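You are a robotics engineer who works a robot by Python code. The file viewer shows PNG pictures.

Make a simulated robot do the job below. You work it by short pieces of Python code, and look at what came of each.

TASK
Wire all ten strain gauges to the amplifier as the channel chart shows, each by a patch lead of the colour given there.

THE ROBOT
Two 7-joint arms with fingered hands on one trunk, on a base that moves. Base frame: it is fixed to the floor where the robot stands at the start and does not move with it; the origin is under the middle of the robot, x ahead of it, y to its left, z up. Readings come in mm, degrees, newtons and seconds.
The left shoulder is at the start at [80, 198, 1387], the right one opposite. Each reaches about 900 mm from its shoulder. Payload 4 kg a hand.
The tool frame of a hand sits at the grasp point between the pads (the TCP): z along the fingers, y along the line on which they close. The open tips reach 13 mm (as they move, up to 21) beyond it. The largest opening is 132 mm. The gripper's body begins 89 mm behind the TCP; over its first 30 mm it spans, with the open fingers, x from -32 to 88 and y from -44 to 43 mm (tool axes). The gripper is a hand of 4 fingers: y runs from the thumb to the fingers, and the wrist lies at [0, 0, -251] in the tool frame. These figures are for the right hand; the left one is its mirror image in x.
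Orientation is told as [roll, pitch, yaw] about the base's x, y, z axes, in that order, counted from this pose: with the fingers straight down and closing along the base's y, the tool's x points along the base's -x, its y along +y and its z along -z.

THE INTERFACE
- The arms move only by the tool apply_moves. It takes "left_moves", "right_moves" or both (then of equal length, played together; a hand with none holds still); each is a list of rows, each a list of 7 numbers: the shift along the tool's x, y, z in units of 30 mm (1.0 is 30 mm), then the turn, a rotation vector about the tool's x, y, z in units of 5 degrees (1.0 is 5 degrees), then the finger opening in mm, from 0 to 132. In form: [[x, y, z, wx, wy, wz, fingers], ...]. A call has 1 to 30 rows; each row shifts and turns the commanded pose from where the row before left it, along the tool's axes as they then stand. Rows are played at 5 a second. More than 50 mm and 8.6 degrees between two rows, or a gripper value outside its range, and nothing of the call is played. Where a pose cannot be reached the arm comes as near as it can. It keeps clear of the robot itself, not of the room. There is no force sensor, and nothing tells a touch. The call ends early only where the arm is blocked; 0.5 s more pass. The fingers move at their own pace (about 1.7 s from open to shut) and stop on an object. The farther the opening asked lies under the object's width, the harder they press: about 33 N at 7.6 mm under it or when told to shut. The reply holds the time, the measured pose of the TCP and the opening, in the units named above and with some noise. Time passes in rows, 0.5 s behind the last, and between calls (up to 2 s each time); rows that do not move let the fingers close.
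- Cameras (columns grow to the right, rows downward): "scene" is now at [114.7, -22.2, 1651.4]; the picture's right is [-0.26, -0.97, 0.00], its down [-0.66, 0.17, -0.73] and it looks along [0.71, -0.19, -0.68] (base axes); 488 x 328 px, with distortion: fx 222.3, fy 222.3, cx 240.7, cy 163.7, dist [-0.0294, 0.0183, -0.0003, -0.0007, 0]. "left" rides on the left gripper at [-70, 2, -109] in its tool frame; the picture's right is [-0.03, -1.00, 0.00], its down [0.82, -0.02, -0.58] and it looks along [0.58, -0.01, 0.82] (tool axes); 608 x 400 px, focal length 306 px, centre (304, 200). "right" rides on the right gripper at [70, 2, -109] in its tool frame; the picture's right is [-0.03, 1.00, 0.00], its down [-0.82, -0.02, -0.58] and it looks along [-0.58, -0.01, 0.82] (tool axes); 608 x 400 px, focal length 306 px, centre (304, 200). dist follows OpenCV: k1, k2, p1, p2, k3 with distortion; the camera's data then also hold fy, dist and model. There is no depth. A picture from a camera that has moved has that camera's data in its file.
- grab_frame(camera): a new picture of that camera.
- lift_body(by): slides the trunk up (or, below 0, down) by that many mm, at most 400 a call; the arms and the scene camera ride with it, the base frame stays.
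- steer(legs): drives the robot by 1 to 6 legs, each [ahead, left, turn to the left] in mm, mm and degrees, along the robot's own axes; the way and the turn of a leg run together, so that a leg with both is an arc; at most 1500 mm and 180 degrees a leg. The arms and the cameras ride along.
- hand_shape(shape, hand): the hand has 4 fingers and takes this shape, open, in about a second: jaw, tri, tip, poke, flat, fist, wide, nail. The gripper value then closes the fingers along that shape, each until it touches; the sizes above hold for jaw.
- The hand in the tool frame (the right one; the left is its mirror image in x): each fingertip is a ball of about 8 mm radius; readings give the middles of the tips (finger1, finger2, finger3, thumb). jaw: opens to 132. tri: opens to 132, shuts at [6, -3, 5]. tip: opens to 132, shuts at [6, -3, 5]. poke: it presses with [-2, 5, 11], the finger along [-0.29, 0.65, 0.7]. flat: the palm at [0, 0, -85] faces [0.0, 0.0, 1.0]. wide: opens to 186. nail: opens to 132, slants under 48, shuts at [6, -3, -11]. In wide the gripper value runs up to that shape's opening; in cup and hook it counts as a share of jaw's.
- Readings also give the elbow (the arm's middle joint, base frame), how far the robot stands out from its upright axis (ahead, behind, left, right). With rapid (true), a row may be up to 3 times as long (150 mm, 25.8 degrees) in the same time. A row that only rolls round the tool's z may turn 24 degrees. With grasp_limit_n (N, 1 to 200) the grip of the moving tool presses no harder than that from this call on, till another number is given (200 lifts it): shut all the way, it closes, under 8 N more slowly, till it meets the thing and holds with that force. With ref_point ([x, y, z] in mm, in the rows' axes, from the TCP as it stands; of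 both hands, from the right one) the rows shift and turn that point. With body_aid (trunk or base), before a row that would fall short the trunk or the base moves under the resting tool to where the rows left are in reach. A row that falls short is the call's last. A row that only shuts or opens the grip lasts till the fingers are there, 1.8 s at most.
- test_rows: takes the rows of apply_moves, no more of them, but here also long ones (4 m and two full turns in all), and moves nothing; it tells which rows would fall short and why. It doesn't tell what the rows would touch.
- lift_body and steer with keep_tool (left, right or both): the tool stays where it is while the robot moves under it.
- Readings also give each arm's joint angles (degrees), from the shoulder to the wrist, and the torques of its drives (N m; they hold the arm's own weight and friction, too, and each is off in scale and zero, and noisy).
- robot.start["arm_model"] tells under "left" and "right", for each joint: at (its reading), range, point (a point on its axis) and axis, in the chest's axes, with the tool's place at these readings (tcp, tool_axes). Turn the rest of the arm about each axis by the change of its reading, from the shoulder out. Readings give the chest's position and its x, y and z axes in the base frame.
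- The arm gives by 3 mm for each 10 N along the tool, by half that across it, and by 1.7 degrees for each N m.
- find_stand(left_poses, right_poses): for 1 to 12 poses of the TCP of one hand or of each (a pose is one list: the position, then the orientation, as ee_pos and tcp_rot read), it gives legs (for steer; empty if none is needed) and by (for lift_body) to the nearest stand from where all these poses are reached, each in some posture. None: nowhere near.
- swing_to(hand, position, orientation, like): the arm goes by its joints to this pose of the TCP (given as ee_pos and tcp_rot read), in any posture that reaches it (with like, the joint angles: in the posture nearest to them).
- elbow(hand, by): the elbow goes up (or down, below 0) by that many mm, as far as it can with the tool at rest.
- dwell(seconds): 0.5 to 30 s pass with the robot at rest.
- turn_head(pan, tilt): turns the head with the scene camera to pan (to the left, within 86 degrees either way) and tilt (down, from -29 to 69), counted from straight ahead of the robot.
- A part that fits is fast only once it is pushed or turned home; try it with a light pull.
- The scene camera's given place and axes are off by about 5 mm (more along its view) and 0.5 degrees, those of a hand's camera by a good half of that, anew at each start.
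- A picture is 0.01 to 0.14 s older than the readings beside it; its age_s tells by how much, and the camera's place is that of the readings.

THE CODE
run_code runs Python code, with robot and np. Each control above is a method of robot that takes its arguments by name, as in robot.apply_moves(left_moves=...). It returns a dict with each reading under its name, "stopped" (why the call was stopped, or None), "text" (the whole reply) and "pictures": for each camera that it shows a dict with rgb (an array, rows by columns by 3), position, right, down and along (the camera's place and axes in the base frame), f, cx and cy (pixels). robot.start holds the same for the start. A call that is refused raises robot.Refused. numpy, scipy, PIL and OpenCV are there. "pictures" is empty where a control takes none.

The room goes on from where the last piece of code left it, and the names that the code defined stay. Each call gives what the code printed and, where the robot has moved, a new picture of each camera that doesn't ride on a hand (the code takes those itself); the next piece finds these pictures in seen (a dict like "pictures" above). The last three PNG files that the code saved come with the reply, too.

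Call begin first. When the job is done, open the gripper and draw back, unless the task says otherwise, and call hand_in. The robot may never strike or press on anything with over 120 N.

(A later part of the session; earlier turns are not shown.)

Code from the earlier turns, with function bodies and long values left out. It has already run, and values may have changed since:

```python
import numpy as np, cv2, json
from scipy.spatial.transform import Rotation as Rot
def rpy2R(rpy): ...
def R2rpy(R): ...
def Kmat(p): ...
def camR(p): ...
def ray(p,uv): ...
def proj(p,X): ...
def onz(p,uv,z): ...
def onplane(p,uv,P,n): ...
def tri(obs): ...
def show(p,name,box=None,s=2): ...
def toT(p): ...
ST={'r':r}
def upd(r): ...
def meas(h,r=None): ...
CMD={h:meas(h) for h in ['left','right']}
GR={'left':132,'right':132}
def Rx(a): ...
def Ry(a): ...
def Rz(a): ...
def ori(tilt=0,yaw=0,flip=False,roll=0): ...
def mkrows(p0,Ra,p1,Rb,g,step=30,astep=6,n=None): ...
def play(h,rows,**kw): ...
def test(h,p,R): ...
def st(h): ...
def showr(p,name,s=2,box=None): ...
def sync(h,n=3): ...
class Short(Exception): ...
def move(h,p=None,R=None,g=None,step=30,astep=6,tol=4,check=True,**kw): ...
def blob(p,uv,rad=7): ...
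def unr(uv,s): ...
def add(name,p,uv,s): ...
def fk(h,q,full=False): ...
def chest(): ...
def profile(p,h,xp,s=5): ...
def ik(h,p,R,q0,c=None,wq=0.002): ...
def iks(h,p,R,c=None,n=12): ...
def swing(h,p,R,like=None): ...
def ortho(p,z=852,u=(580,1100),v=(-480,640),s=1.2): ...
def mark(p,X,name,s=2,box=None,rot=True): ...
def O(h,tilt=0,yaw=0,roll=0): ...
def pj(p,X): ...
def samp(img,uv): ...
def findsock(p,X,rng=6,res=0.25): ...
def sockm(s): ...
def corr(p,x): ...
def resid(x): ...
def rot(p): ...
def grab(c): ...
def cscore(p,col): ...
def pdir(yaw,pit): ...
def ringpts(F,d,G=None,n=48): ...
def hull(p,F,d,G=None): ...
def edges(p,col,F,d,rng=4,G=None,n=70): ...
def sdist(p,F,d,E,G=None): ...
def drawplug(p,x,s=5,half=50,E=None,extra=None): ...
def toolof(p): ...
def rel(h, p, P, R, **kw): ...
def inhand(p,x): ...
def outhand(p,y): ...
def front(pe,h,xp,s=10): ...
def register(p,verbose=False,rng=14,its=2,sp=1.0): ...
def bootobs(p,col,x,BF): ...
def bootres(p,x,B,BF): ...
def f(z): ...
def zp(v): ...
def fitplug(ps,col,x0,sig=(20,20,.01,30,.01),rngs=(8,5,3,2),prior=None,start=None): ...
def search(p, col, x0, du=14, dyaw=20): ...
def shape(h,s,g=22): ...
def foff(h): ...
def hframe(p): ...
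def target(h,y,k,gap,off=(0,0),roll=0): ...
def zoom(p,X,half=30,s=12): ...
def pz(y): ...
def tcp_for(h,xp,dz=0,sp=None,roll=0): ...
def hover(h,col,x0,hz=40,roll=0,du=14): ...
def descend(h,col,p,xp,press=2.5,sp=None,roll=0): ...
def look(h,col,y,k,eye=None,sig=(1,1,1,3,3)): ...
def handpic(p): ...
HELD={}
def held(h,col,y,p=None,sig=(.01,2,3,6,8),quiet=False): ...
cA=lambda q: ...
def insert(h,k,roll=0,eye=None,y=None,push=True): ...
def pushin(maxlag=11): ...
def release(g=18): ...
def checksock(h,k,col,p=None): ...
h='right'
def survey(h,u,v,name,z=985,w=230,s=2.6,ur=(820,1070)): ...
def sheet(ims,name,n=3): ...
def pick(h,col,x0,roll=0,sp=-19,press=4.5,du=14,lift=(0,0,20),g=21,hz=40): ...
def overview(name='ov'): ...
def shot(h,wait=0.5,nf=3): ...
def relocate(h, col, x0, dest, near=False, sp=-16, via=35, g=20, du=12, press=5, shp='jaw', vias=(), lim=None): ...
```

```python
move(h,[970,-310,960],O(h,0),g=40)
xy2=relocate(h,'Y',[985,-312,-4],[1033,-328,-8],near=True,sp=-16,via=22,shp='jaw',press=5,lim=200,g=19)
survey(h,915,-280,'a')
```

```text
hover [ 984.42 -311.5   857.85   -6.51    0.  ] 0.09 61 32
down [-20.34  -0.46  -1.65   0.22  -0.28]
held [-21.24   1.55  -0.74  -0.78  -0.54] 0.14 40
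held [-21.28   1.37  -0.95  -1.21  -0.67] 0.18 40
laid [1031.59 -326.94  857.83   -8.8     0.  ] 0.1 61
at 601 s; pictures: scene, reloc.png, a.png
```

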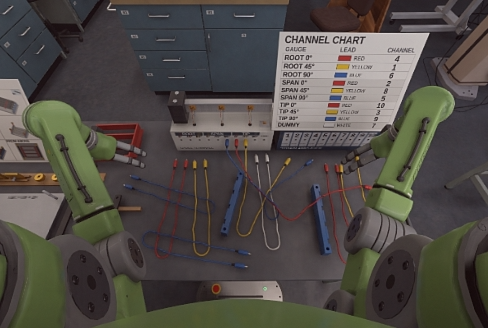

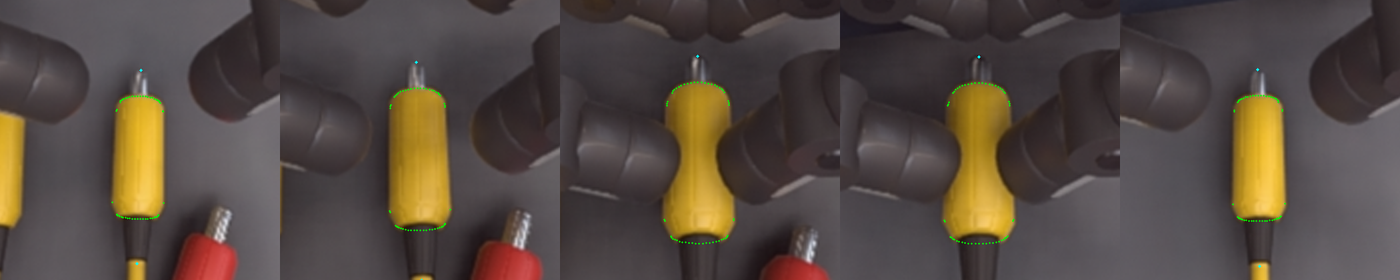

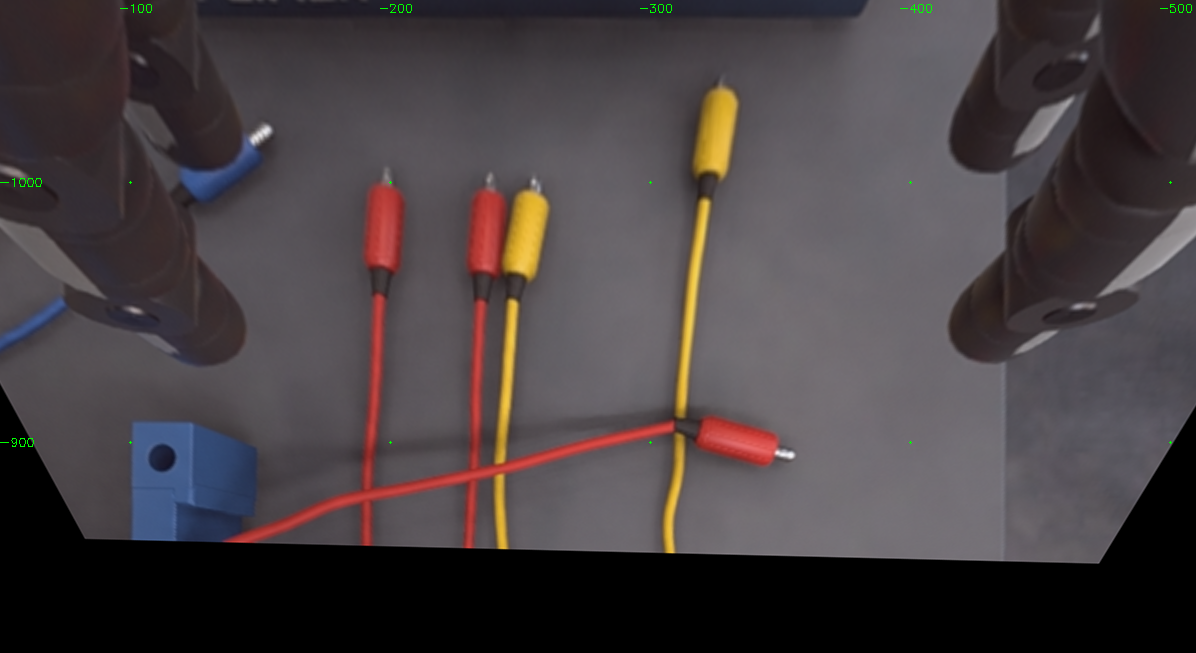

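```python
def pick(h,col,x0,roll=0,sp=-19,press=None,du=14,lift=(0,0,20),g=20,hz=40,shp='jaw'):
    press=press or (5.5 if shp=='jaw' else 4.5)
    if CMD[h][0][2]<890: move(h,CMD[h][0]+[0,0,40])
    shape(h,shp,g)
    p,xp,e,n=hover(h,col,x0,hz=hz,roll=roll,du=du);ims=[drawplug(p,xp,3,55)]
    try:
        if e>.35 or n<35: raise Short('bad fit at hover')
        p,xp=descend(h,col,p,xp,press,sp,roll);ims.append(drawplug(p,xp,3,55))
        y0=inhand(p,xp);xt=y0[0];nr=p['nreg']
        move(h,g=0,grasp_limit_n=200,tol=10)
        move(h,CMD[h][0]+[0,0,10],step=4,tol=8)
        y0[2]=-1;y0[1]=0
        p,xp,y,e,n=held(h,col,y0,quiet=True);ims.append(drawplug(p,xp,3,55))
        move(h,CMD[h][0]+lift,step=8)
        p,xp,y,e,n=held(h,col,y);ims.append(drawplug(p,xp,3,55))
        yf=fitplug([handpic(p)],col,y,sig=(5,5,5,5,5),rngs=(3,2))[0]
        print('free fit',yf,np.array(ST['r'][h+'_fingertips'])[:,1:].ravel())
        xf=yf[0]+(0.8 if h=='left' else 0);w=.7 if nr>=8 else .4
        y[0]=w*xt+(1-w)*xf;y[2]-=y[0]-xt
        p,xp,y,e,n=held(h,col,y,p)
        HELD[h]=(col,y)
    finally: sheet(ims,'pick',4)
    return y
def descend(h,col,p,xp,press=2.5,sp=None,roll=0):
    rel(h,p,*tcp_for(h,xp,16,sp,roll),step=10)
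    p=register(shot(h));xp,e,n,Es=fitplug([p],col,xp,rngs=(5,3,2))
    if e>.4 or n<35: raise Short('bad fit')
    rel(h,p,*tcp_for(h,xp,-press,sp,roll),step=5,tol=9)
    p=register(shot(h));xp,e,n,Es=fitplug([p],col,xp,rngs=(5,3,2));print('down',round(e,2),n,p['nreg'],'inhand',inhand(p,xp))
    return p,xp
move(h,[950,-200,960],O(h,0),g=40)
y=pick(h,'R',[996.6,-198.7,-4],g=19)
```

```text
hover [ 995.46 -198.62  858.03   -4.25   -0.  ] 0.08 60 30
down 0.16 60 18 inhand [18.43 -0.28 -0.99  0.22  0.1 ]
held [ 18.43   0.37 -27.49  -1.25  -2.49] 0.09 36
free fit [ 18.99   0.38 -27.92  -1.17  -1.59] [ 4.9  5.3  6.7  2.1 -5.1  3.6 -2.2  4.9]
held [ 18.6    0.36 -27.73  -1.25  -2.38] 0.07 36
at 613 s; pictures: scene, pick.png
```

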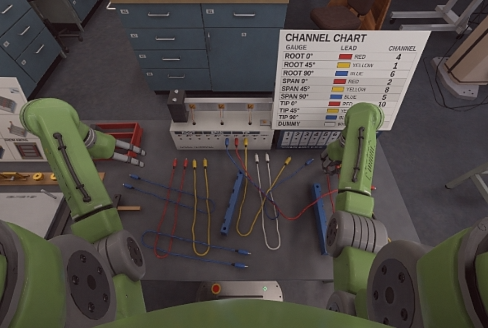

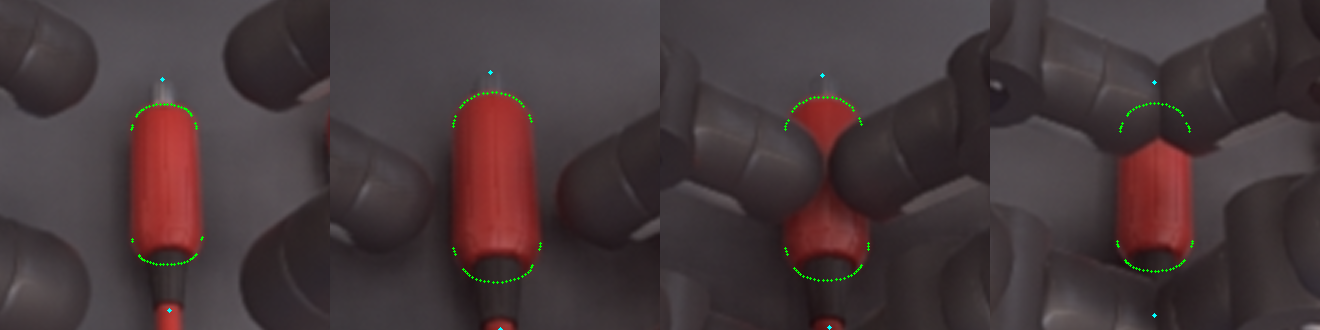

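```python
HELD.clear()
move(h,CMD[h][0]+[0,0,30],g=20)
move(h,[970,-325,950],O(h,0))
y=pick(h,'Y',[1031.6,-327,-9],shp='nail',g=21)
move(h,[990,-300,960],O(h,3),step=12)
move(h,[990,-120,985],O(h,5),step=12)
showr(shot('right',nf=1),'a',1.5)
move(h,[990,60,1000],O(h,5),step=12)
overview()
```

```text
hover [1031.48 -326.84  857.83   -8.99    0.  ] 0.08 61 14
down 0.12 59 6 inhand [19.17  0.48  0.16  0.01  0.14]
held [19.17  0.21  1.29  0.85  0.5 ] 0.15 41
free fit [19.56  0.19  0.96  0.83  0.82] [  4.2 -12.2  11.  -12.4 -10.3 -11.7  -6.8 -12.4]
held [19.4   0.2   1.08  0.84  0.69] 0.14 42
at 639 s; pictures: scene, pick.png, a.png, ov.png
```

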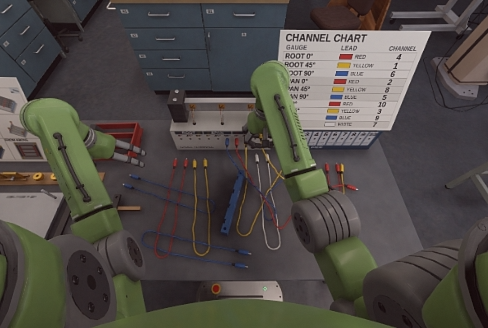

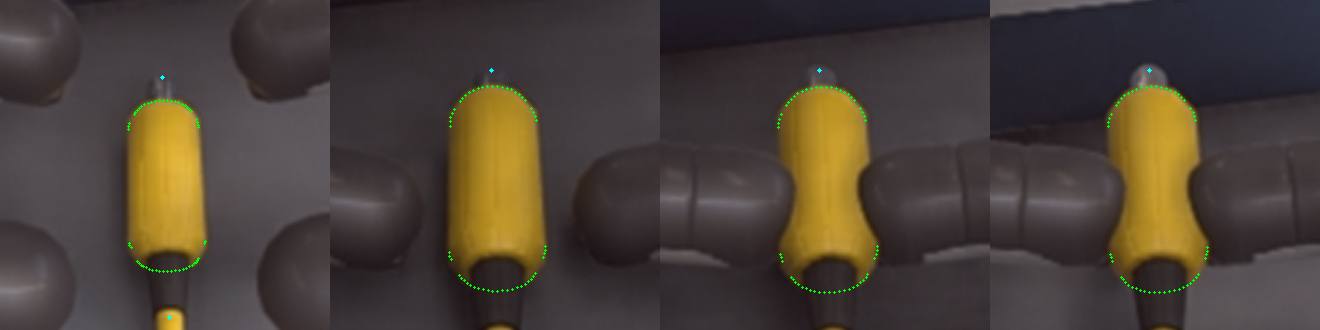

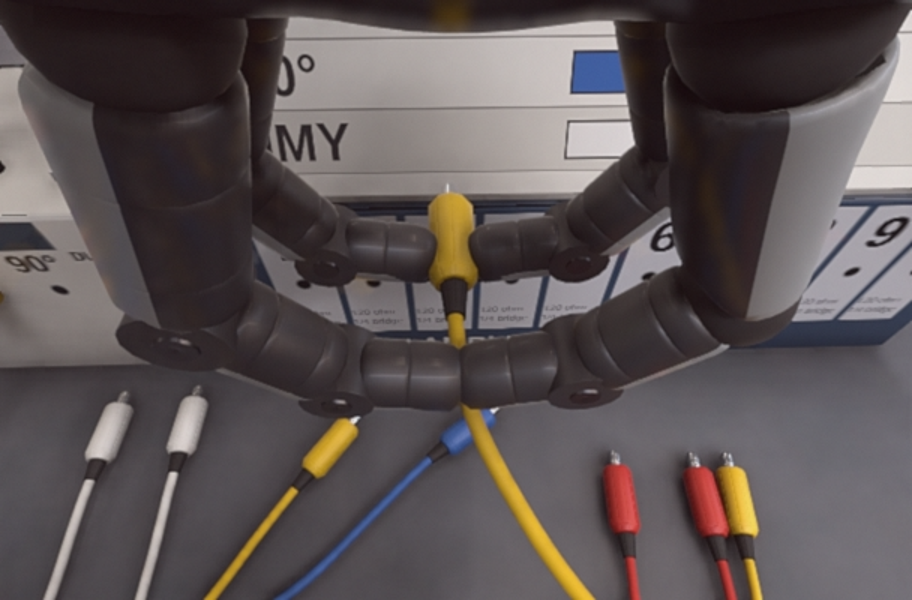

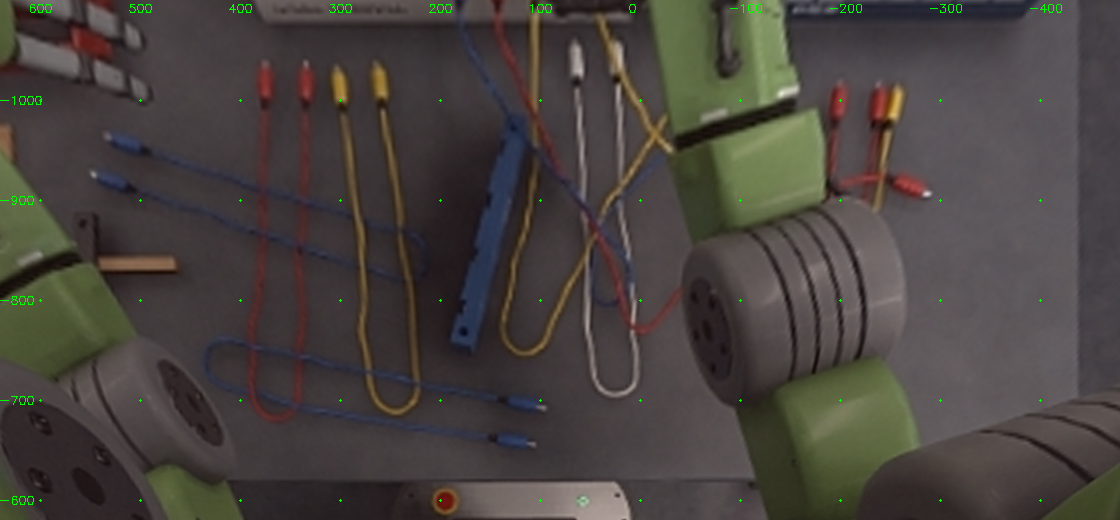

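```python
move('left',[900,380,1010],O('left',35,-85),g=132)
showr(shot('left',nf=1),'b',2.3);held(h,'Y',y);
```

```text
Traceback (most recent call last):
  File "code76", line 2, in <module>
    move('left',[900,380,1010],O('left',35,-85),g=132)
    ~~~~^^^^^^^^^^^^^^^^^^^^^^^^^^^^^^^^^^^^^^^^^^^^^^
  File "code9", line 10, in move
    if 'every row is in reach' not in t: raise Short(t)
                                         ^^^^^^^^^^^^^^
Short: left hand would fall short: row 14, 15 (row 14: joint 3, 6 at its end (1 is at the shoulder); short by 8.0 mm and 6.0 degrees; the last pose is in reach with the trunk moved by 50.0 mm; with body_aid the robot looks for a place from which the rows are in reach)
left fingertips at the last pose, as now bent (base frame): [[900.0, 144.0, 994.0], [894.0, 115.0, 1015.0], [1039.0, 87.0, 1015.0], [1045.0, 117.0, 994.0]]
at 639 s; pictures: scene
```

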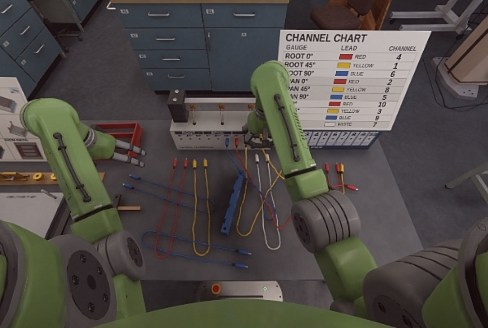

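```python
move('left',[930,400,985],O('left',40,-85),g=132)
showr(shot('left',nf=1),'b',2.3);held(h,'Y',y);
```

```text
held [19.4   0.15  0.64  0.5  -0.49] 0.12 40
at 644 s; pictures: scene, b.png
```

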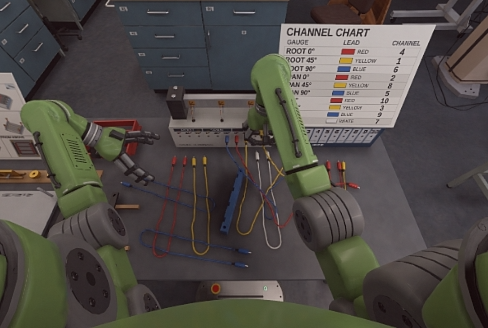

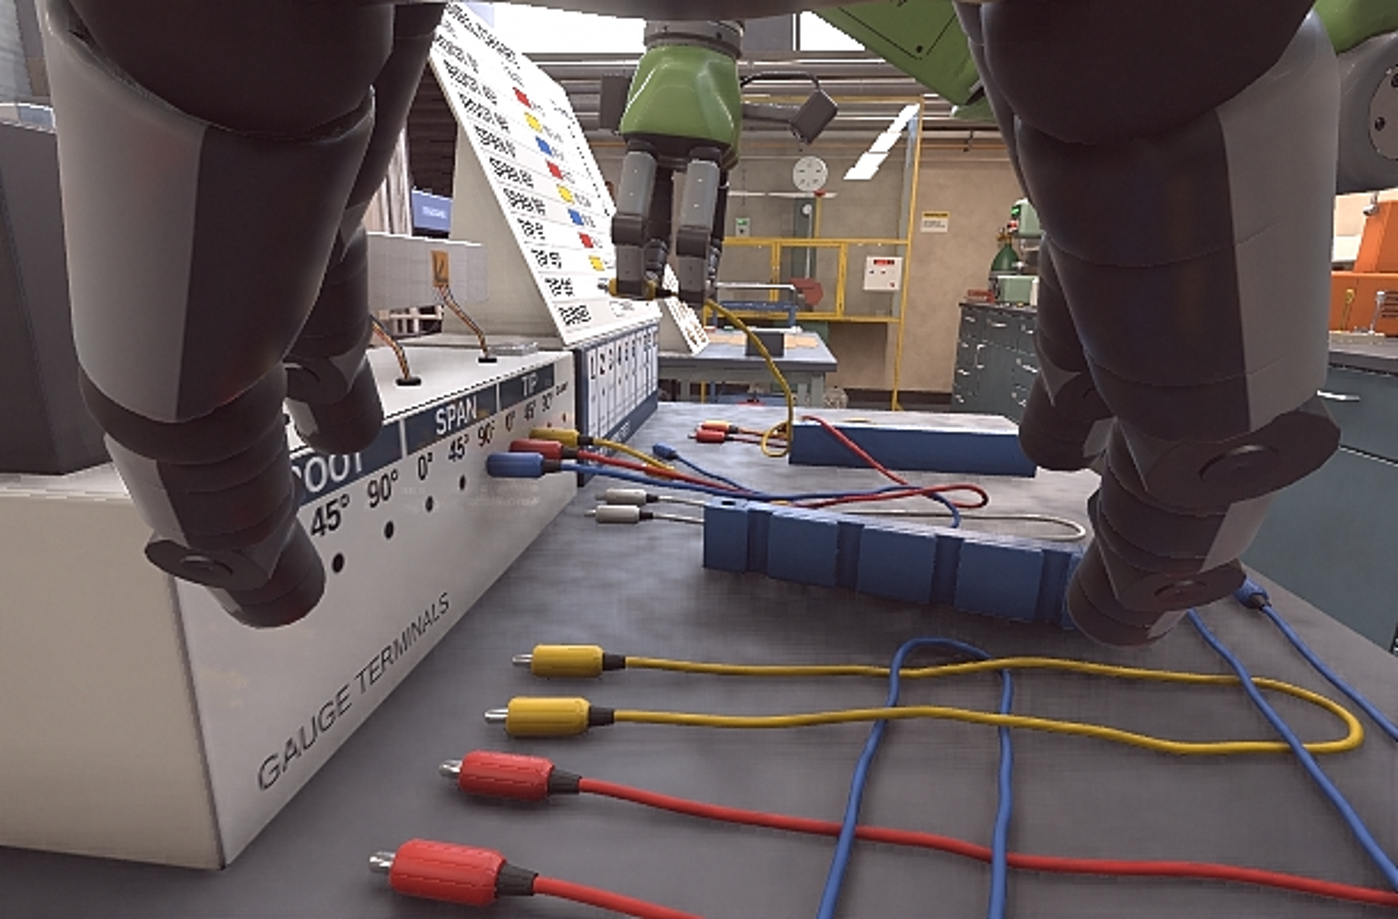

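```python
move('left',[930,450,985])
if insert(h,'g5',roll=-18):
    p,xp=release();showr(shot('left',0,1),'b',2)
```

```text
held [19.4  -0.    0.54  0.06 -0.32] 0.23 41
 tip [-7.31 -0.37 -0.2 ] [-0.4 -0.2] 34
 tip [-2.9  -0.05 -0.18] [-0.1 -0. ] 32
 tip [-1.54  0.17 -0.08] [-0.2  0. ] 30
  dep 0.6 lag -0.2 tip [0.6 0.  0.4] ang [-0.1  0.1] inh [19.4  0.   0.6  0.3 -0.2] 0.14 40 31
  dep 1.8 lag 0.7 tip [1.8 0.  0.4] ang [-0.3  0.5] inh [19.4 -0.1  0.7  0.   0.1] 0.18 40 31
  dep 2.9 lag 1.5 tip [ 2.9 -0.1  0.4] ang [-0.4  0.7] inh [19.4 -0.2  0.6 -0.1  0.2] 0.14 40 32
  dep 4.5 lag 2.2 tip [ 4.3 -0.1  0.2] ang [-0.5  0.8] inh [19.4 -0.2  0.6 -0.3  0.3] 0.2 40 29
  dep 6.0 lag 2.7 tip [ 5.7 -0.1  0.3] ang [0.1 1.4] inh [19.4 -0.2  0.6 -0.1  0.9] 0.22 41 25
  dep 8.9 lag 1.7 tip [ 8.7 -0.2  0.2] ang [-0.5  0.9] inh [19.4 -0.3  0.3 -0.5  0.3] 0.27 41 22
  dep 9.9 lag 2.2 tip [ 9.8 -0.1  0.2] ang [0.1 1. ] inh [19.4 -0.1  0.4  0.1  0.5] 0.18 42 21
  dep 10.0 lag 3.4 tip [10.  -0.2 -0. ] ang [0.  0.5] inh [19.4 -0.1  0.1  0.1  0. ] 0.2 42 20
  after pull dep 9.8
g5 Y face-socket [-0.44 -0.21 -0.  ] [0.5 0.4] 0.24 55 36
at 667 s; pictures: scene, ins.png, b.png
```

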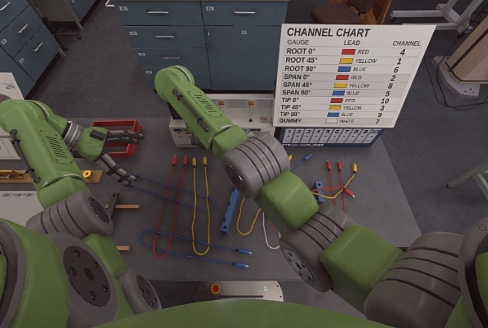

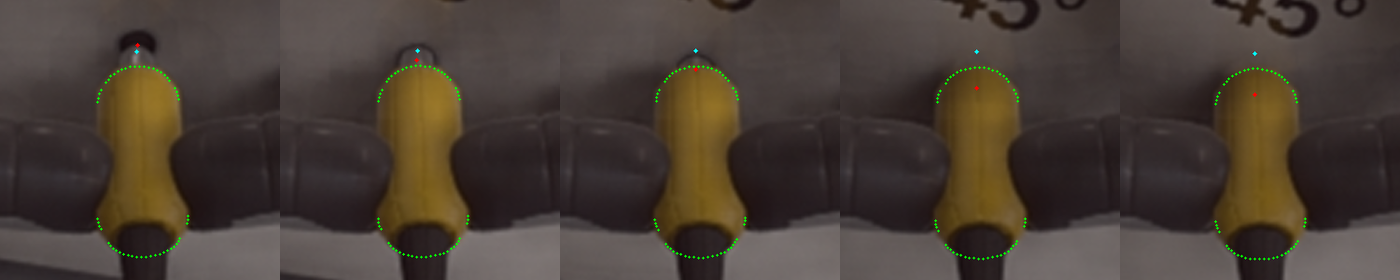

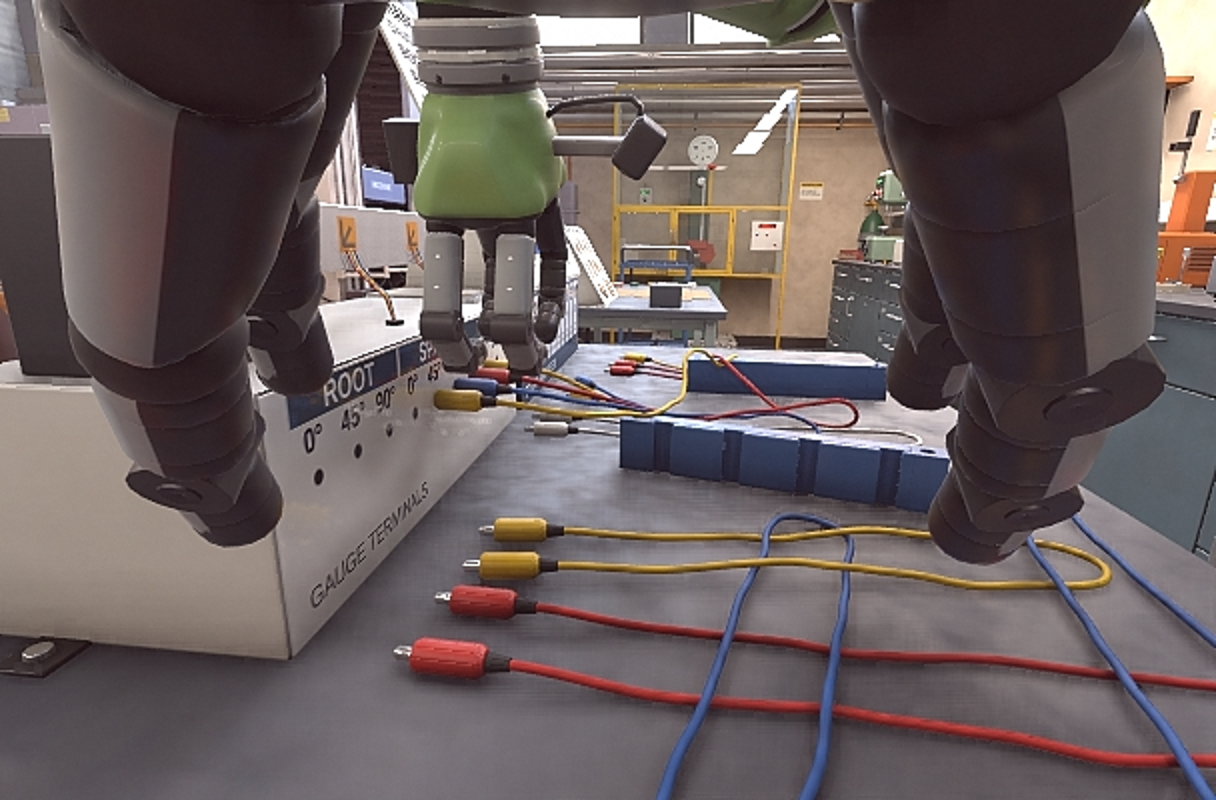

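```python
move(h,[960,130,1010],O(h,10),g=132)
survey(h,915,-30,'a');survey(h,900,-230,'b',z=985,ur=(820,1070))
move(h,[900,-400,1000],O(h,15))
show(grab('scene'),'c',(150,120,420,290),5)
```

```text
at 676 s; pictures: scene, a.png, b.png, c.png
```

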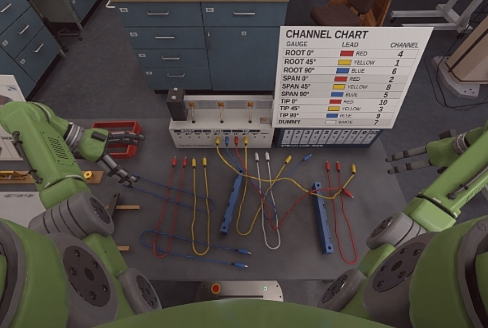

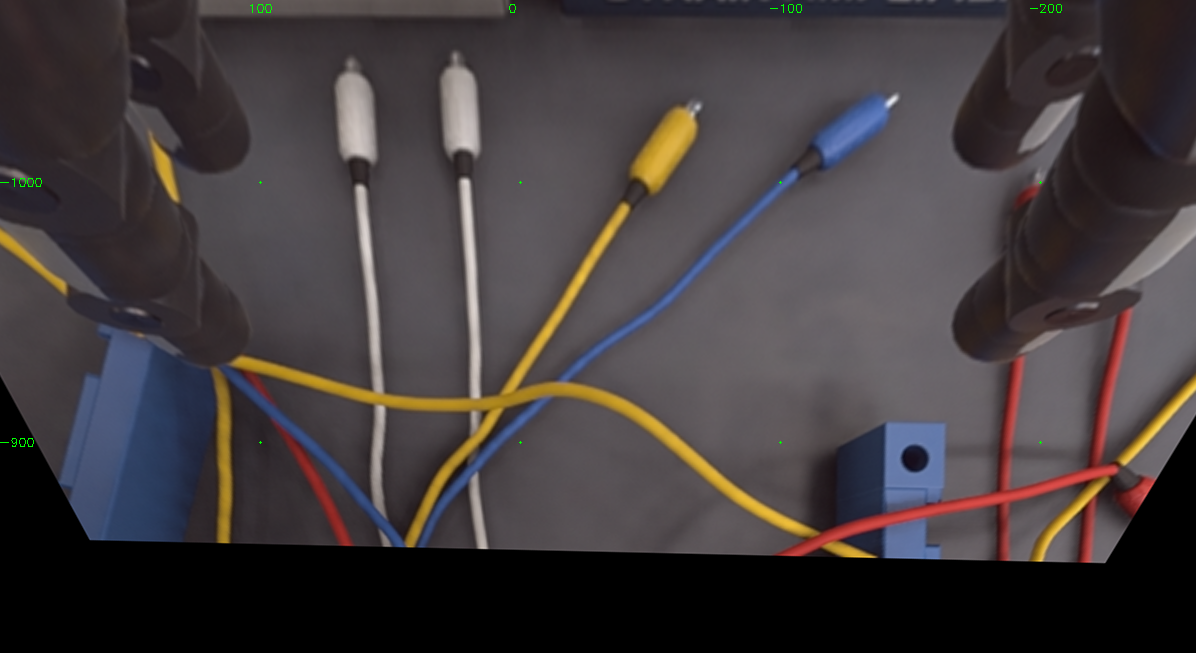

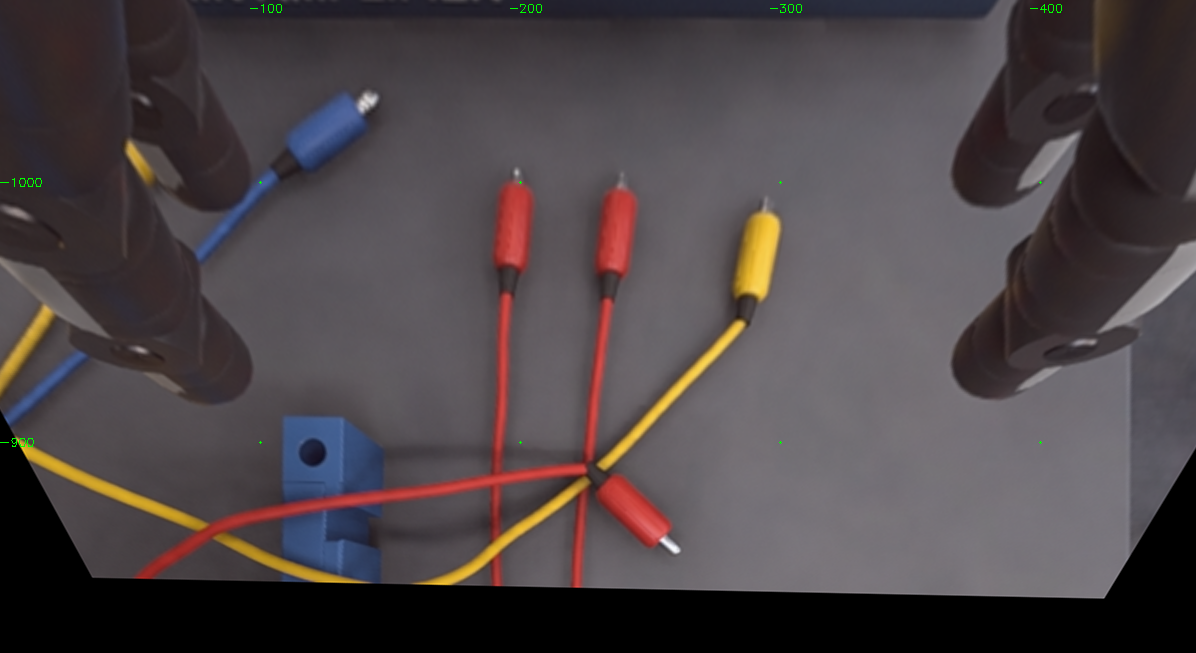

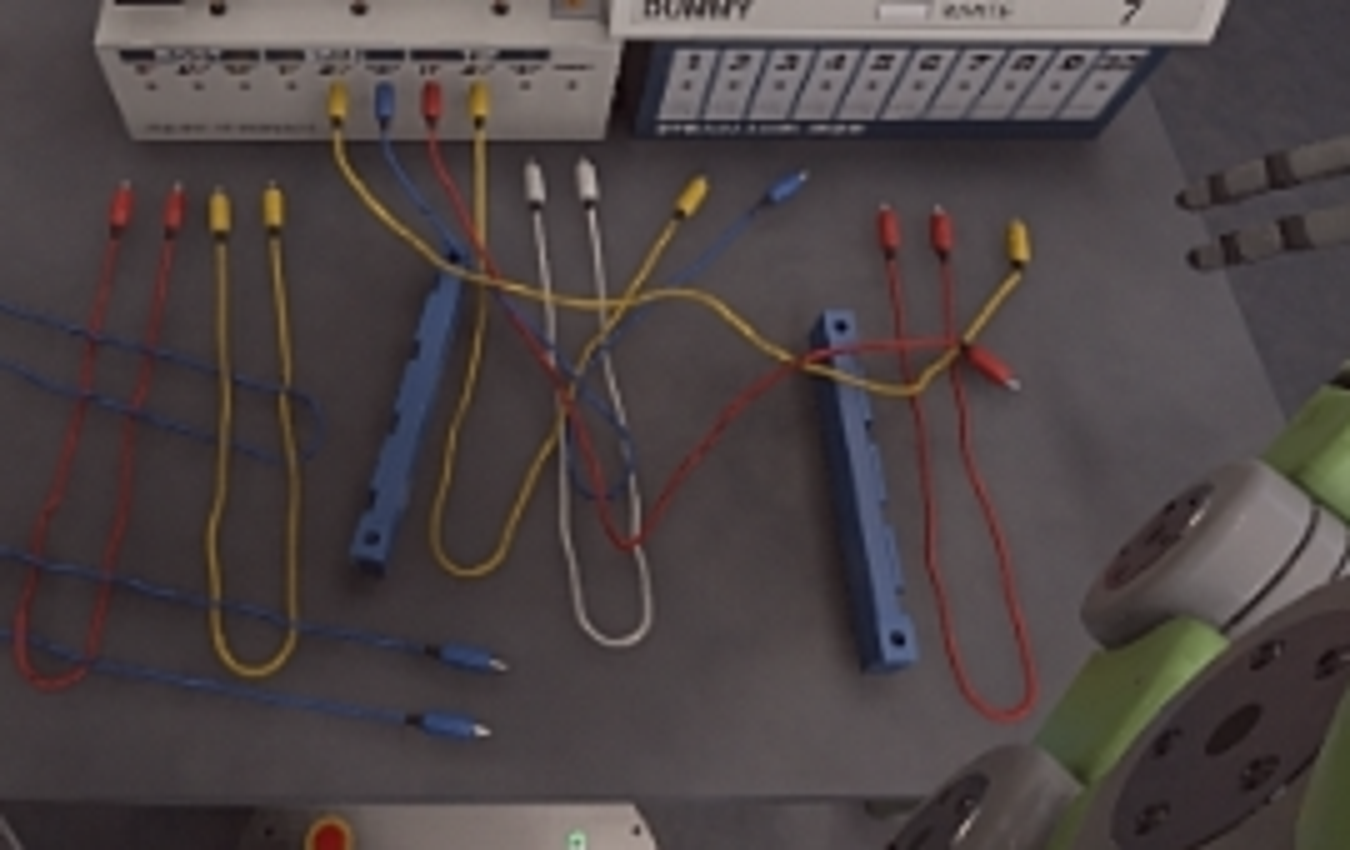

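```python
def relocate(h,col,x0,dest,near=False,rev=False,sp=-16,via=35,g=21,du=12,press=None,shp='nail',vias=(),lay=True):
    # pinch, carry, lay down.  dest=(u,v,yaw) of the plug's front face
    press=press or (5 if shp=='jaw' else 4.5)
    def T(x,dz):
        c=x[:3]+sp*pdir(x[3],0);ya=x[3]+(180 if rev else 0)
        return tcp_for(h,np.r_[c,ya,0],dz,36 if near else 1e-6)
    if CMD[h][0][2]<890: move(h,CMD[h][0]+[0,0,40])
    shape(h,shp,g)
    x=np.array([x0[0],x0[1],zp(x0[1]),x0[2],0.]);P,R=T(x,50)
    move(h,np.r_[P[:2],max(CMD[h][0][2],P[2]+10)],R);move(h,P,R,step=15)
    p=register(shot(h));xp,e,n,Es=fitplug([p],col,search(p,col,x,du),rngs=(5,3,2));print('hover',xp,round(e,2),n,p['nreg']);ims=[drawplug(p,xp,3,70)]
    try:
        if e>.45 or n<30: raise Short('bad fit at hover')
        rel(h,p,*T(xp,18),step=10)
        p=register(shot(h));xp,e,n,Es=fitplug([p],col,xp,rngs=(5,3,2));ims.append(drawplug(p,xp,3,70))
        if e>.6 or n<25: raise Short('bad fit low')
        rel(h,p,*T(xp,-press),step=5,tol=9);z0=CMD[h][0][2]
        p=register(shot(h));xp=fitplug([p],col,xp,rngs=(5,3,2))[0];y=inhand(p,xp);print('down',y)
        move(h,g=0,grasp_limit_n=200,tol=10)
        move(h,CMD[h][0]+[0,0,14],step=4,tol=8)
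        y[1:3]=0,-1.5
        p,xp,y,e,n=held(h,col,y,sig=(1,2,2,6,8));ims.append(drawplug(p,xp,3,70))
        if y[2]<-5.2: raise Short('poor seat')
        move(h,CMD[h][0]+[0,0,via-14],step=8)
        for w in vias: move(h,*w,step=15)
        xd=np.array([dest[0],dest[1],0,dest[2],0.]);P,R=T(xd,0);P[2]=z0+press+.0016*(dest[1]-x0[1])
        move(h,P+[0,0,via-press],R,step=12,astep=5)
        p,xp,y,e,n=held(h,col,y,sig=(1,2,2,6,8));ims.append(drawplug(p,xp,3,70))
        move(h,P,R,step=6,tol=8)
        move(h,g=g,tol=8)
        move(h,P+[0,0,45],step=8)
        p=register(shot(h));xd[2]=zp(xd[1]);xp,e,n,Es=fitplug([p],col,search(p,col,xd,16,40),rngs=(5,3,2));print('laid',xp,round(e,2),n);ims.append(drawplug(p,xp,3,70))
    finally: sheet(ims,'reloc',5)
    return xp[[0,1,3]]
move(h,[890,-280,960],O(h,0,30),g=40)
xr=relocate(h,'R',[865,-254,-135],[915,-385,-100],rev=True,sp=-14,via=30)
survey(h,900,-280,'a')
```

```text
hover [ 863.1  -253.89  857.94 -132.91   -0.  ] 0.16 56 13
down [-15.25  -0.55   0.07 179.52  -0.11]
held [-14.88   1.24  -1.06 178.84 -12.05] 0.11 37
held [-13.     1.11  -3.27 178.88 -23.75] 0.24 42
laid [ 916.04 -383.3   857.73  -97.97   -0.  ] 0.11 56
at 702 s; pictures: scene, reloc.png, a.png
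```

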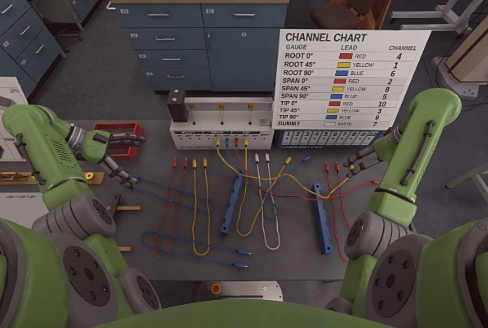

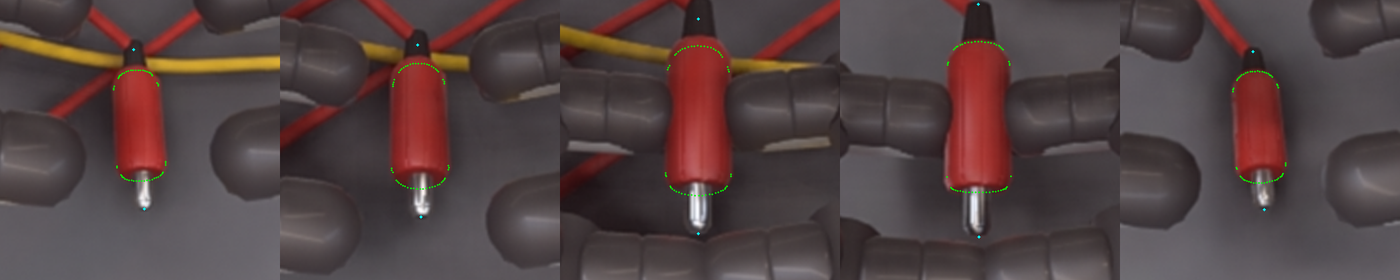

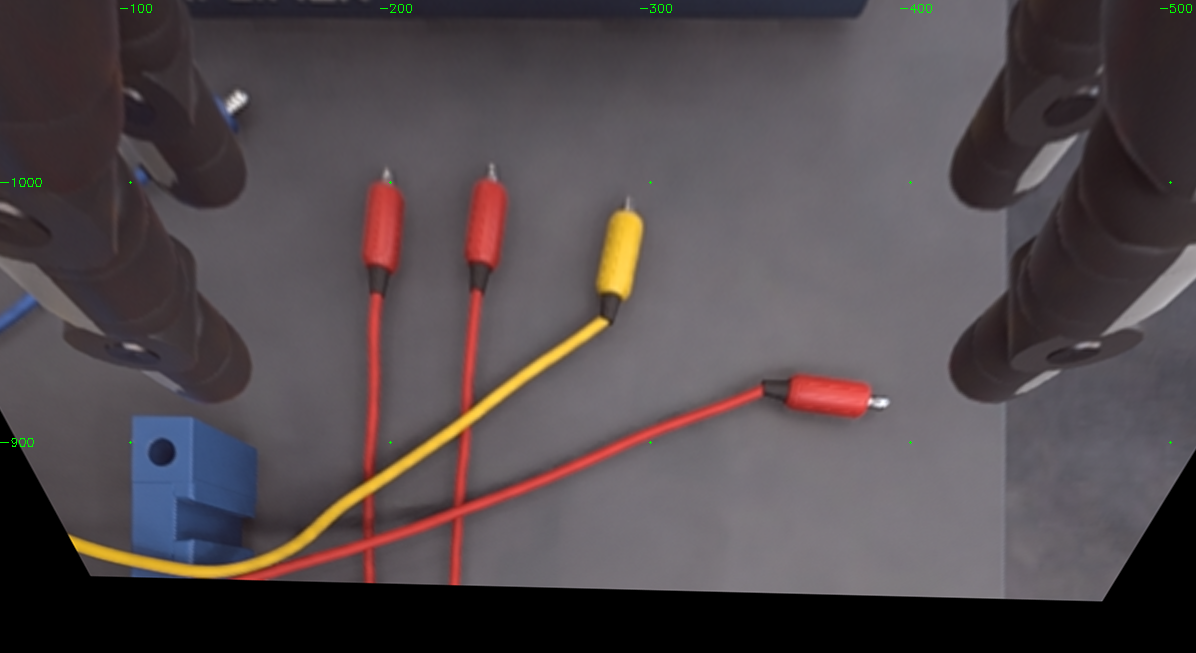

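```python
move(h,[970,-200,960],O(h,0),g=40)
xr1=relocate(h,'R',[996,-199,-4],[980,-168,3],near=True,shp='jaw',via=22,g=19)
survey(h,915,-170,'a')
```

```text
hover [ 995.91 -198.64  858.03   -5.77    0.  ] 0.07 61 35
down [-20.77   0.06  -1.38   0.03  -0.2 ]
held [-20.74   1.26  -0.67  -0.44  -0.08] 0.14 41
held [-20.65   1.21  -0.89  -0.43   0.27] 0.14 41
laid [ 979.77 -166.39  858.08   -1.82    0.  ] 0.09 61
at 725 s; pictures: scene, reloc.png, a.png
```

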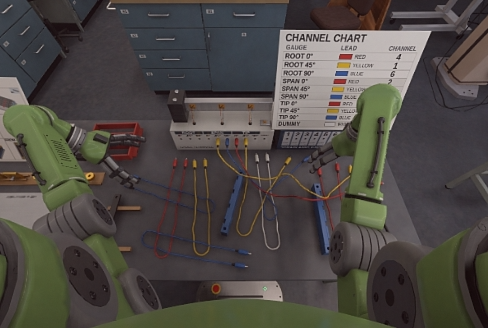

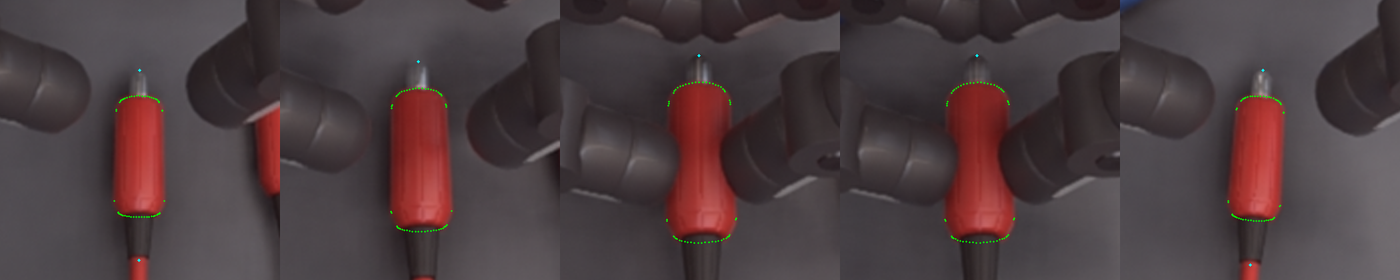

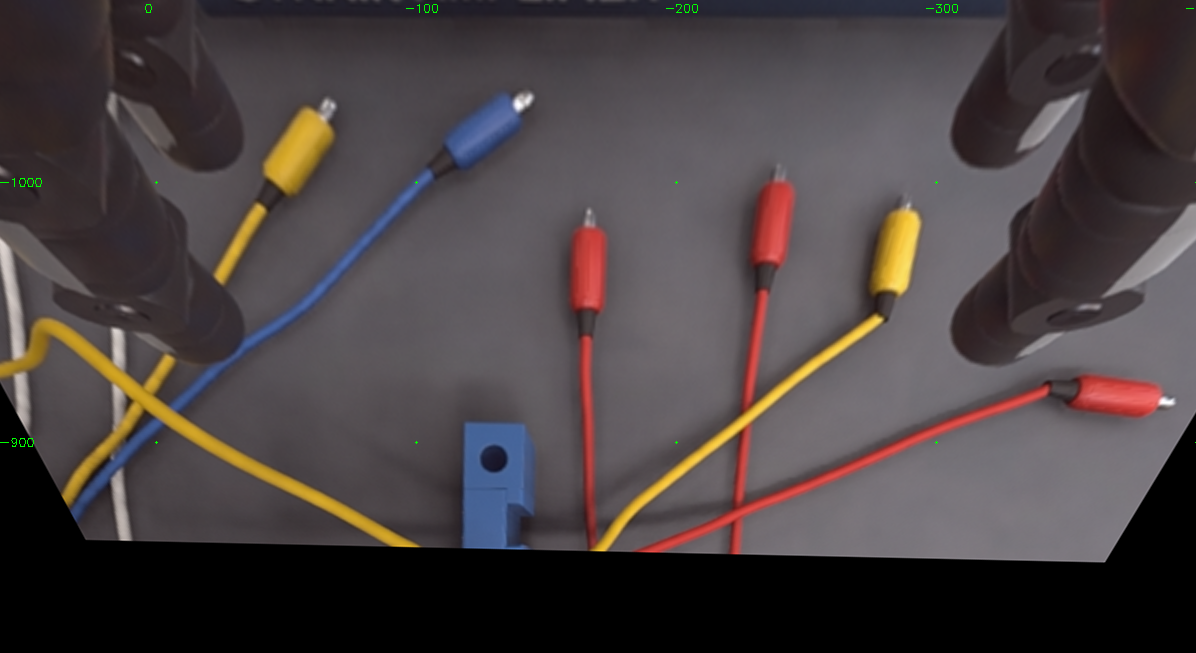

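```python
move('right',[900,-300,1000],O('right',15))
h='left'
move(h,[930,420,985],O(h,5,-10),g=132)
survey(h,915,370,'a',w=250)
```

```text
at 732 s; pictures: scene, a.png
```

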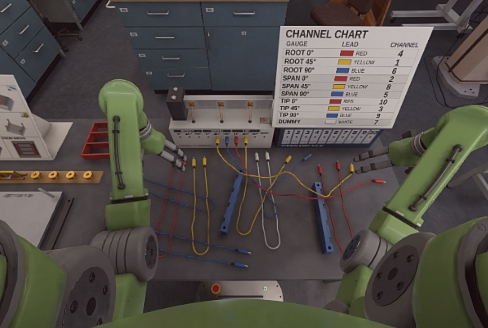

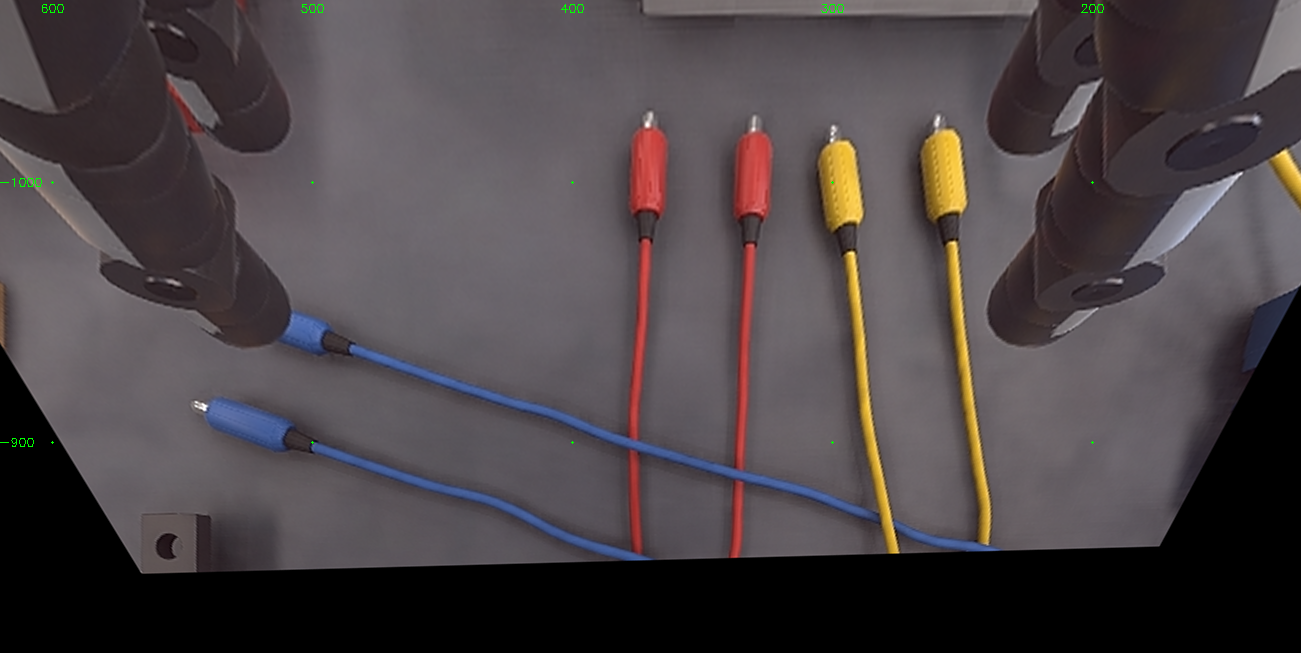

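```python
move(h,[970,371,960],O(h,0),g=40)
xr3l=relocate(h,'R',[1014,371,-2],[998,478,30],near=True,shp='jaw',via=22,g=19)
xr3r=relocate(h,'R',[1014,330.4,-2],[1010,418,22],near=True,shp='jaw',via=22,g=18)
survey(h,915,380,'a',w=250)
```

```text
hover [1016.25  370.13  858.94   -2.06   -0.  ] 0.15 61 11
down [-20.8   -0.62  -0.51  -0.04   0.09]
held [-21.76  -1.25   0.22  -0.26  -1.28] 0.1 39
held [-21.56  -1.14  -0.13  -0.02  -0.73] 0.12 40
laid [997.11 478.84 859.11  31.24  -0.  ] 0.06 61
t: 757.0
left_ee_pos: [1068.1, 39.2, 914.2]
left_tcp_rot: [-0.3, -0.1, 162.2]
left_gripper_width: 18.4
left_shape: jaw
left_fingertips: [[-17.4, 16.9, 5.0], [18.0, 16.4, 4.5], [17.6, -17.8, 5.0], [-17.6, -17.5, 4.6]]
left_joint angles: [1.3, -1.2, 68.9, 37.7, 48.9, -133.3, -44.0]
left_joint torques: [-1.03, 12.46, 14.41, 5.73, 0.19, 0.12, -0.1]
left_elbow: [772.5, 116.6, 1119.3]
right_ee_pos: [781
left p [1015.45  333.51  914.2 ] err [-0.55  3.18 -2.48] aerr [0.3  0.09 0.28] w 18.4 q [1.3, -1.2, 68.9, 37.7, 48.9, -133.3, -44.0]
Traceback (most recent call last):
  File "code83", line 4, in <module>
    xr3r=relocate(h,'R',[1014,330.4,-2],[1010,418,22],near=True,shp='jaw',via=22,g=18)
  File "code80", line 11, in relocate
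    move(h,np.r_[P[:2],max(CMD[h][0][2],P[2]+10)],R);move(h,P,R,step=15)
                                                     ~~~~^^^^^^^^^^^^^^^
  File "code9", line 15, in move
    print(ST['r']['text'][:400]); st(h); raise Short('off by %.1f'%e)
                                         ^^^^^^^^^^^^^^^^^^^^^^^^^^^^
Short: off by 4.1
at 757 s; pictures: scene, reloc.png
```

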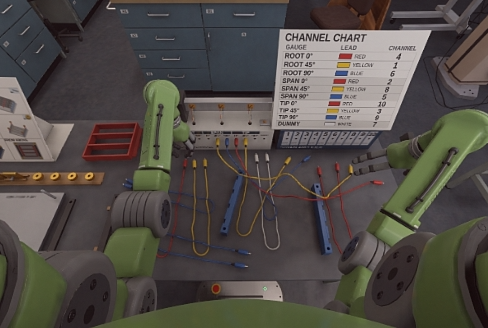

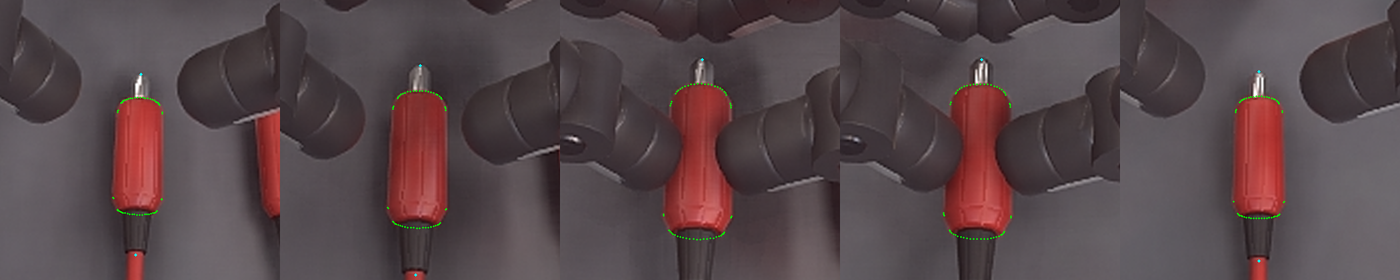

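```python
def move(h,p=None,R=None,g=None,step=30,astep=6,tol=5,check=True,**kw):
    p0,Ra=CMD[h]
    p=p0 if p is None else np.array(p,float); R=Ra if R is None else R
    if g is not None: GR[h]=g
    rows=mkrows(p0,Ra,p,R,GR[h],step,astep)
    if check and (np.linalg.norm(p-p0)>15 or len(rows)>2):
        t=robot.test_rows(**{h+'_moves':mkrows(p0,Ra,p,R,GR[h],n=min(30,len(rows)))})['text']
        if 'every row is in reach' not in t: raise Short(t)
    CMD[h]=(p,R)
    if not play(h,rows,**kw): raise Short('stopped')
    pm,Rm=meas(h);e=np.linalg.norm(pm-p)
    if e>tol:
        st(h); raise Short('off by %.1f'%e)
    if np.linalg.norm(p-p0)>40 and p[2]>895:
        CMD[h]=(p+.35*(pm-p),Rot.from_rotvec(.35*Rot.from_matrix(Rm@R.T).as_rotvec()).as_matrix()@R)
sync(h,1)
xr3r=relocate(h,'R',[1014,330.4,-2],[1010,418,22],near=True,shp='jaw',via=22,g=18)
survey(h,915,380,'a',w=250)
```

```text
hover [1014.7   330.68  858.88   -2.12    0.  ] 0.06 61 25
down [-20.75   0.51  -0.47  -0.43   0.01]
held [-20.38   0.78 -10.89  -0.75  -0.93] 0.11 29
Traceback (most recent call last):
  File "code84", line 18, in <module>
    xr3r=relocate(h,'R',[1014,330.4,-2],[1010,418,22],near=True,shp='jaw',via=22,g=18)
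  File "code80", line 24, in relocate
    if y[2]<-5.2: raise Short('poor seat')
                  ^^^^^^^^^^^^^^^^^^^^^^^^
Short: poor seat
at 765 s; pictures: scene, reloc.png
```

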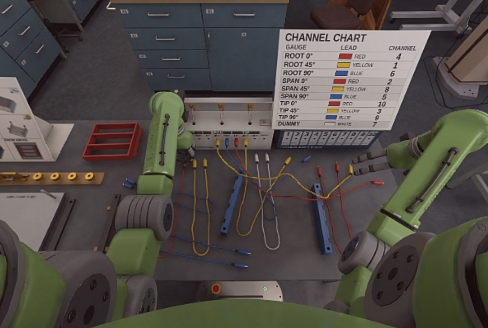

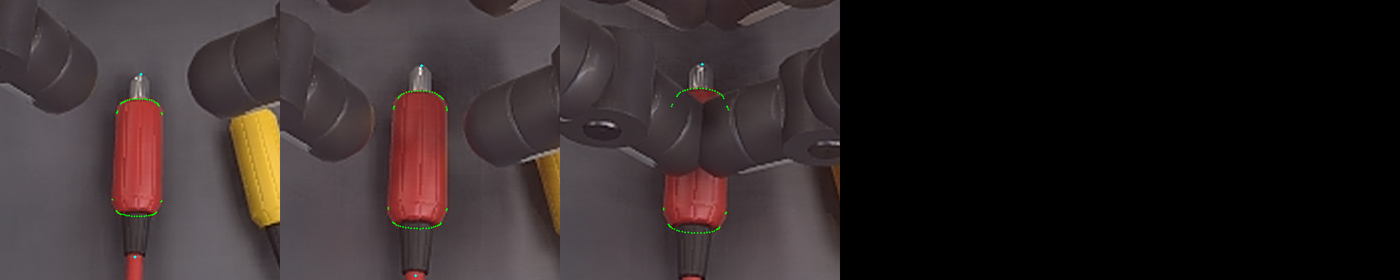

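```python
move(h,CMD[h][0]+[0,0,30],step=10);
survey(h,915,380,'a',w=250)
```

```text
at 768 s; pictures: scene, a.png
```

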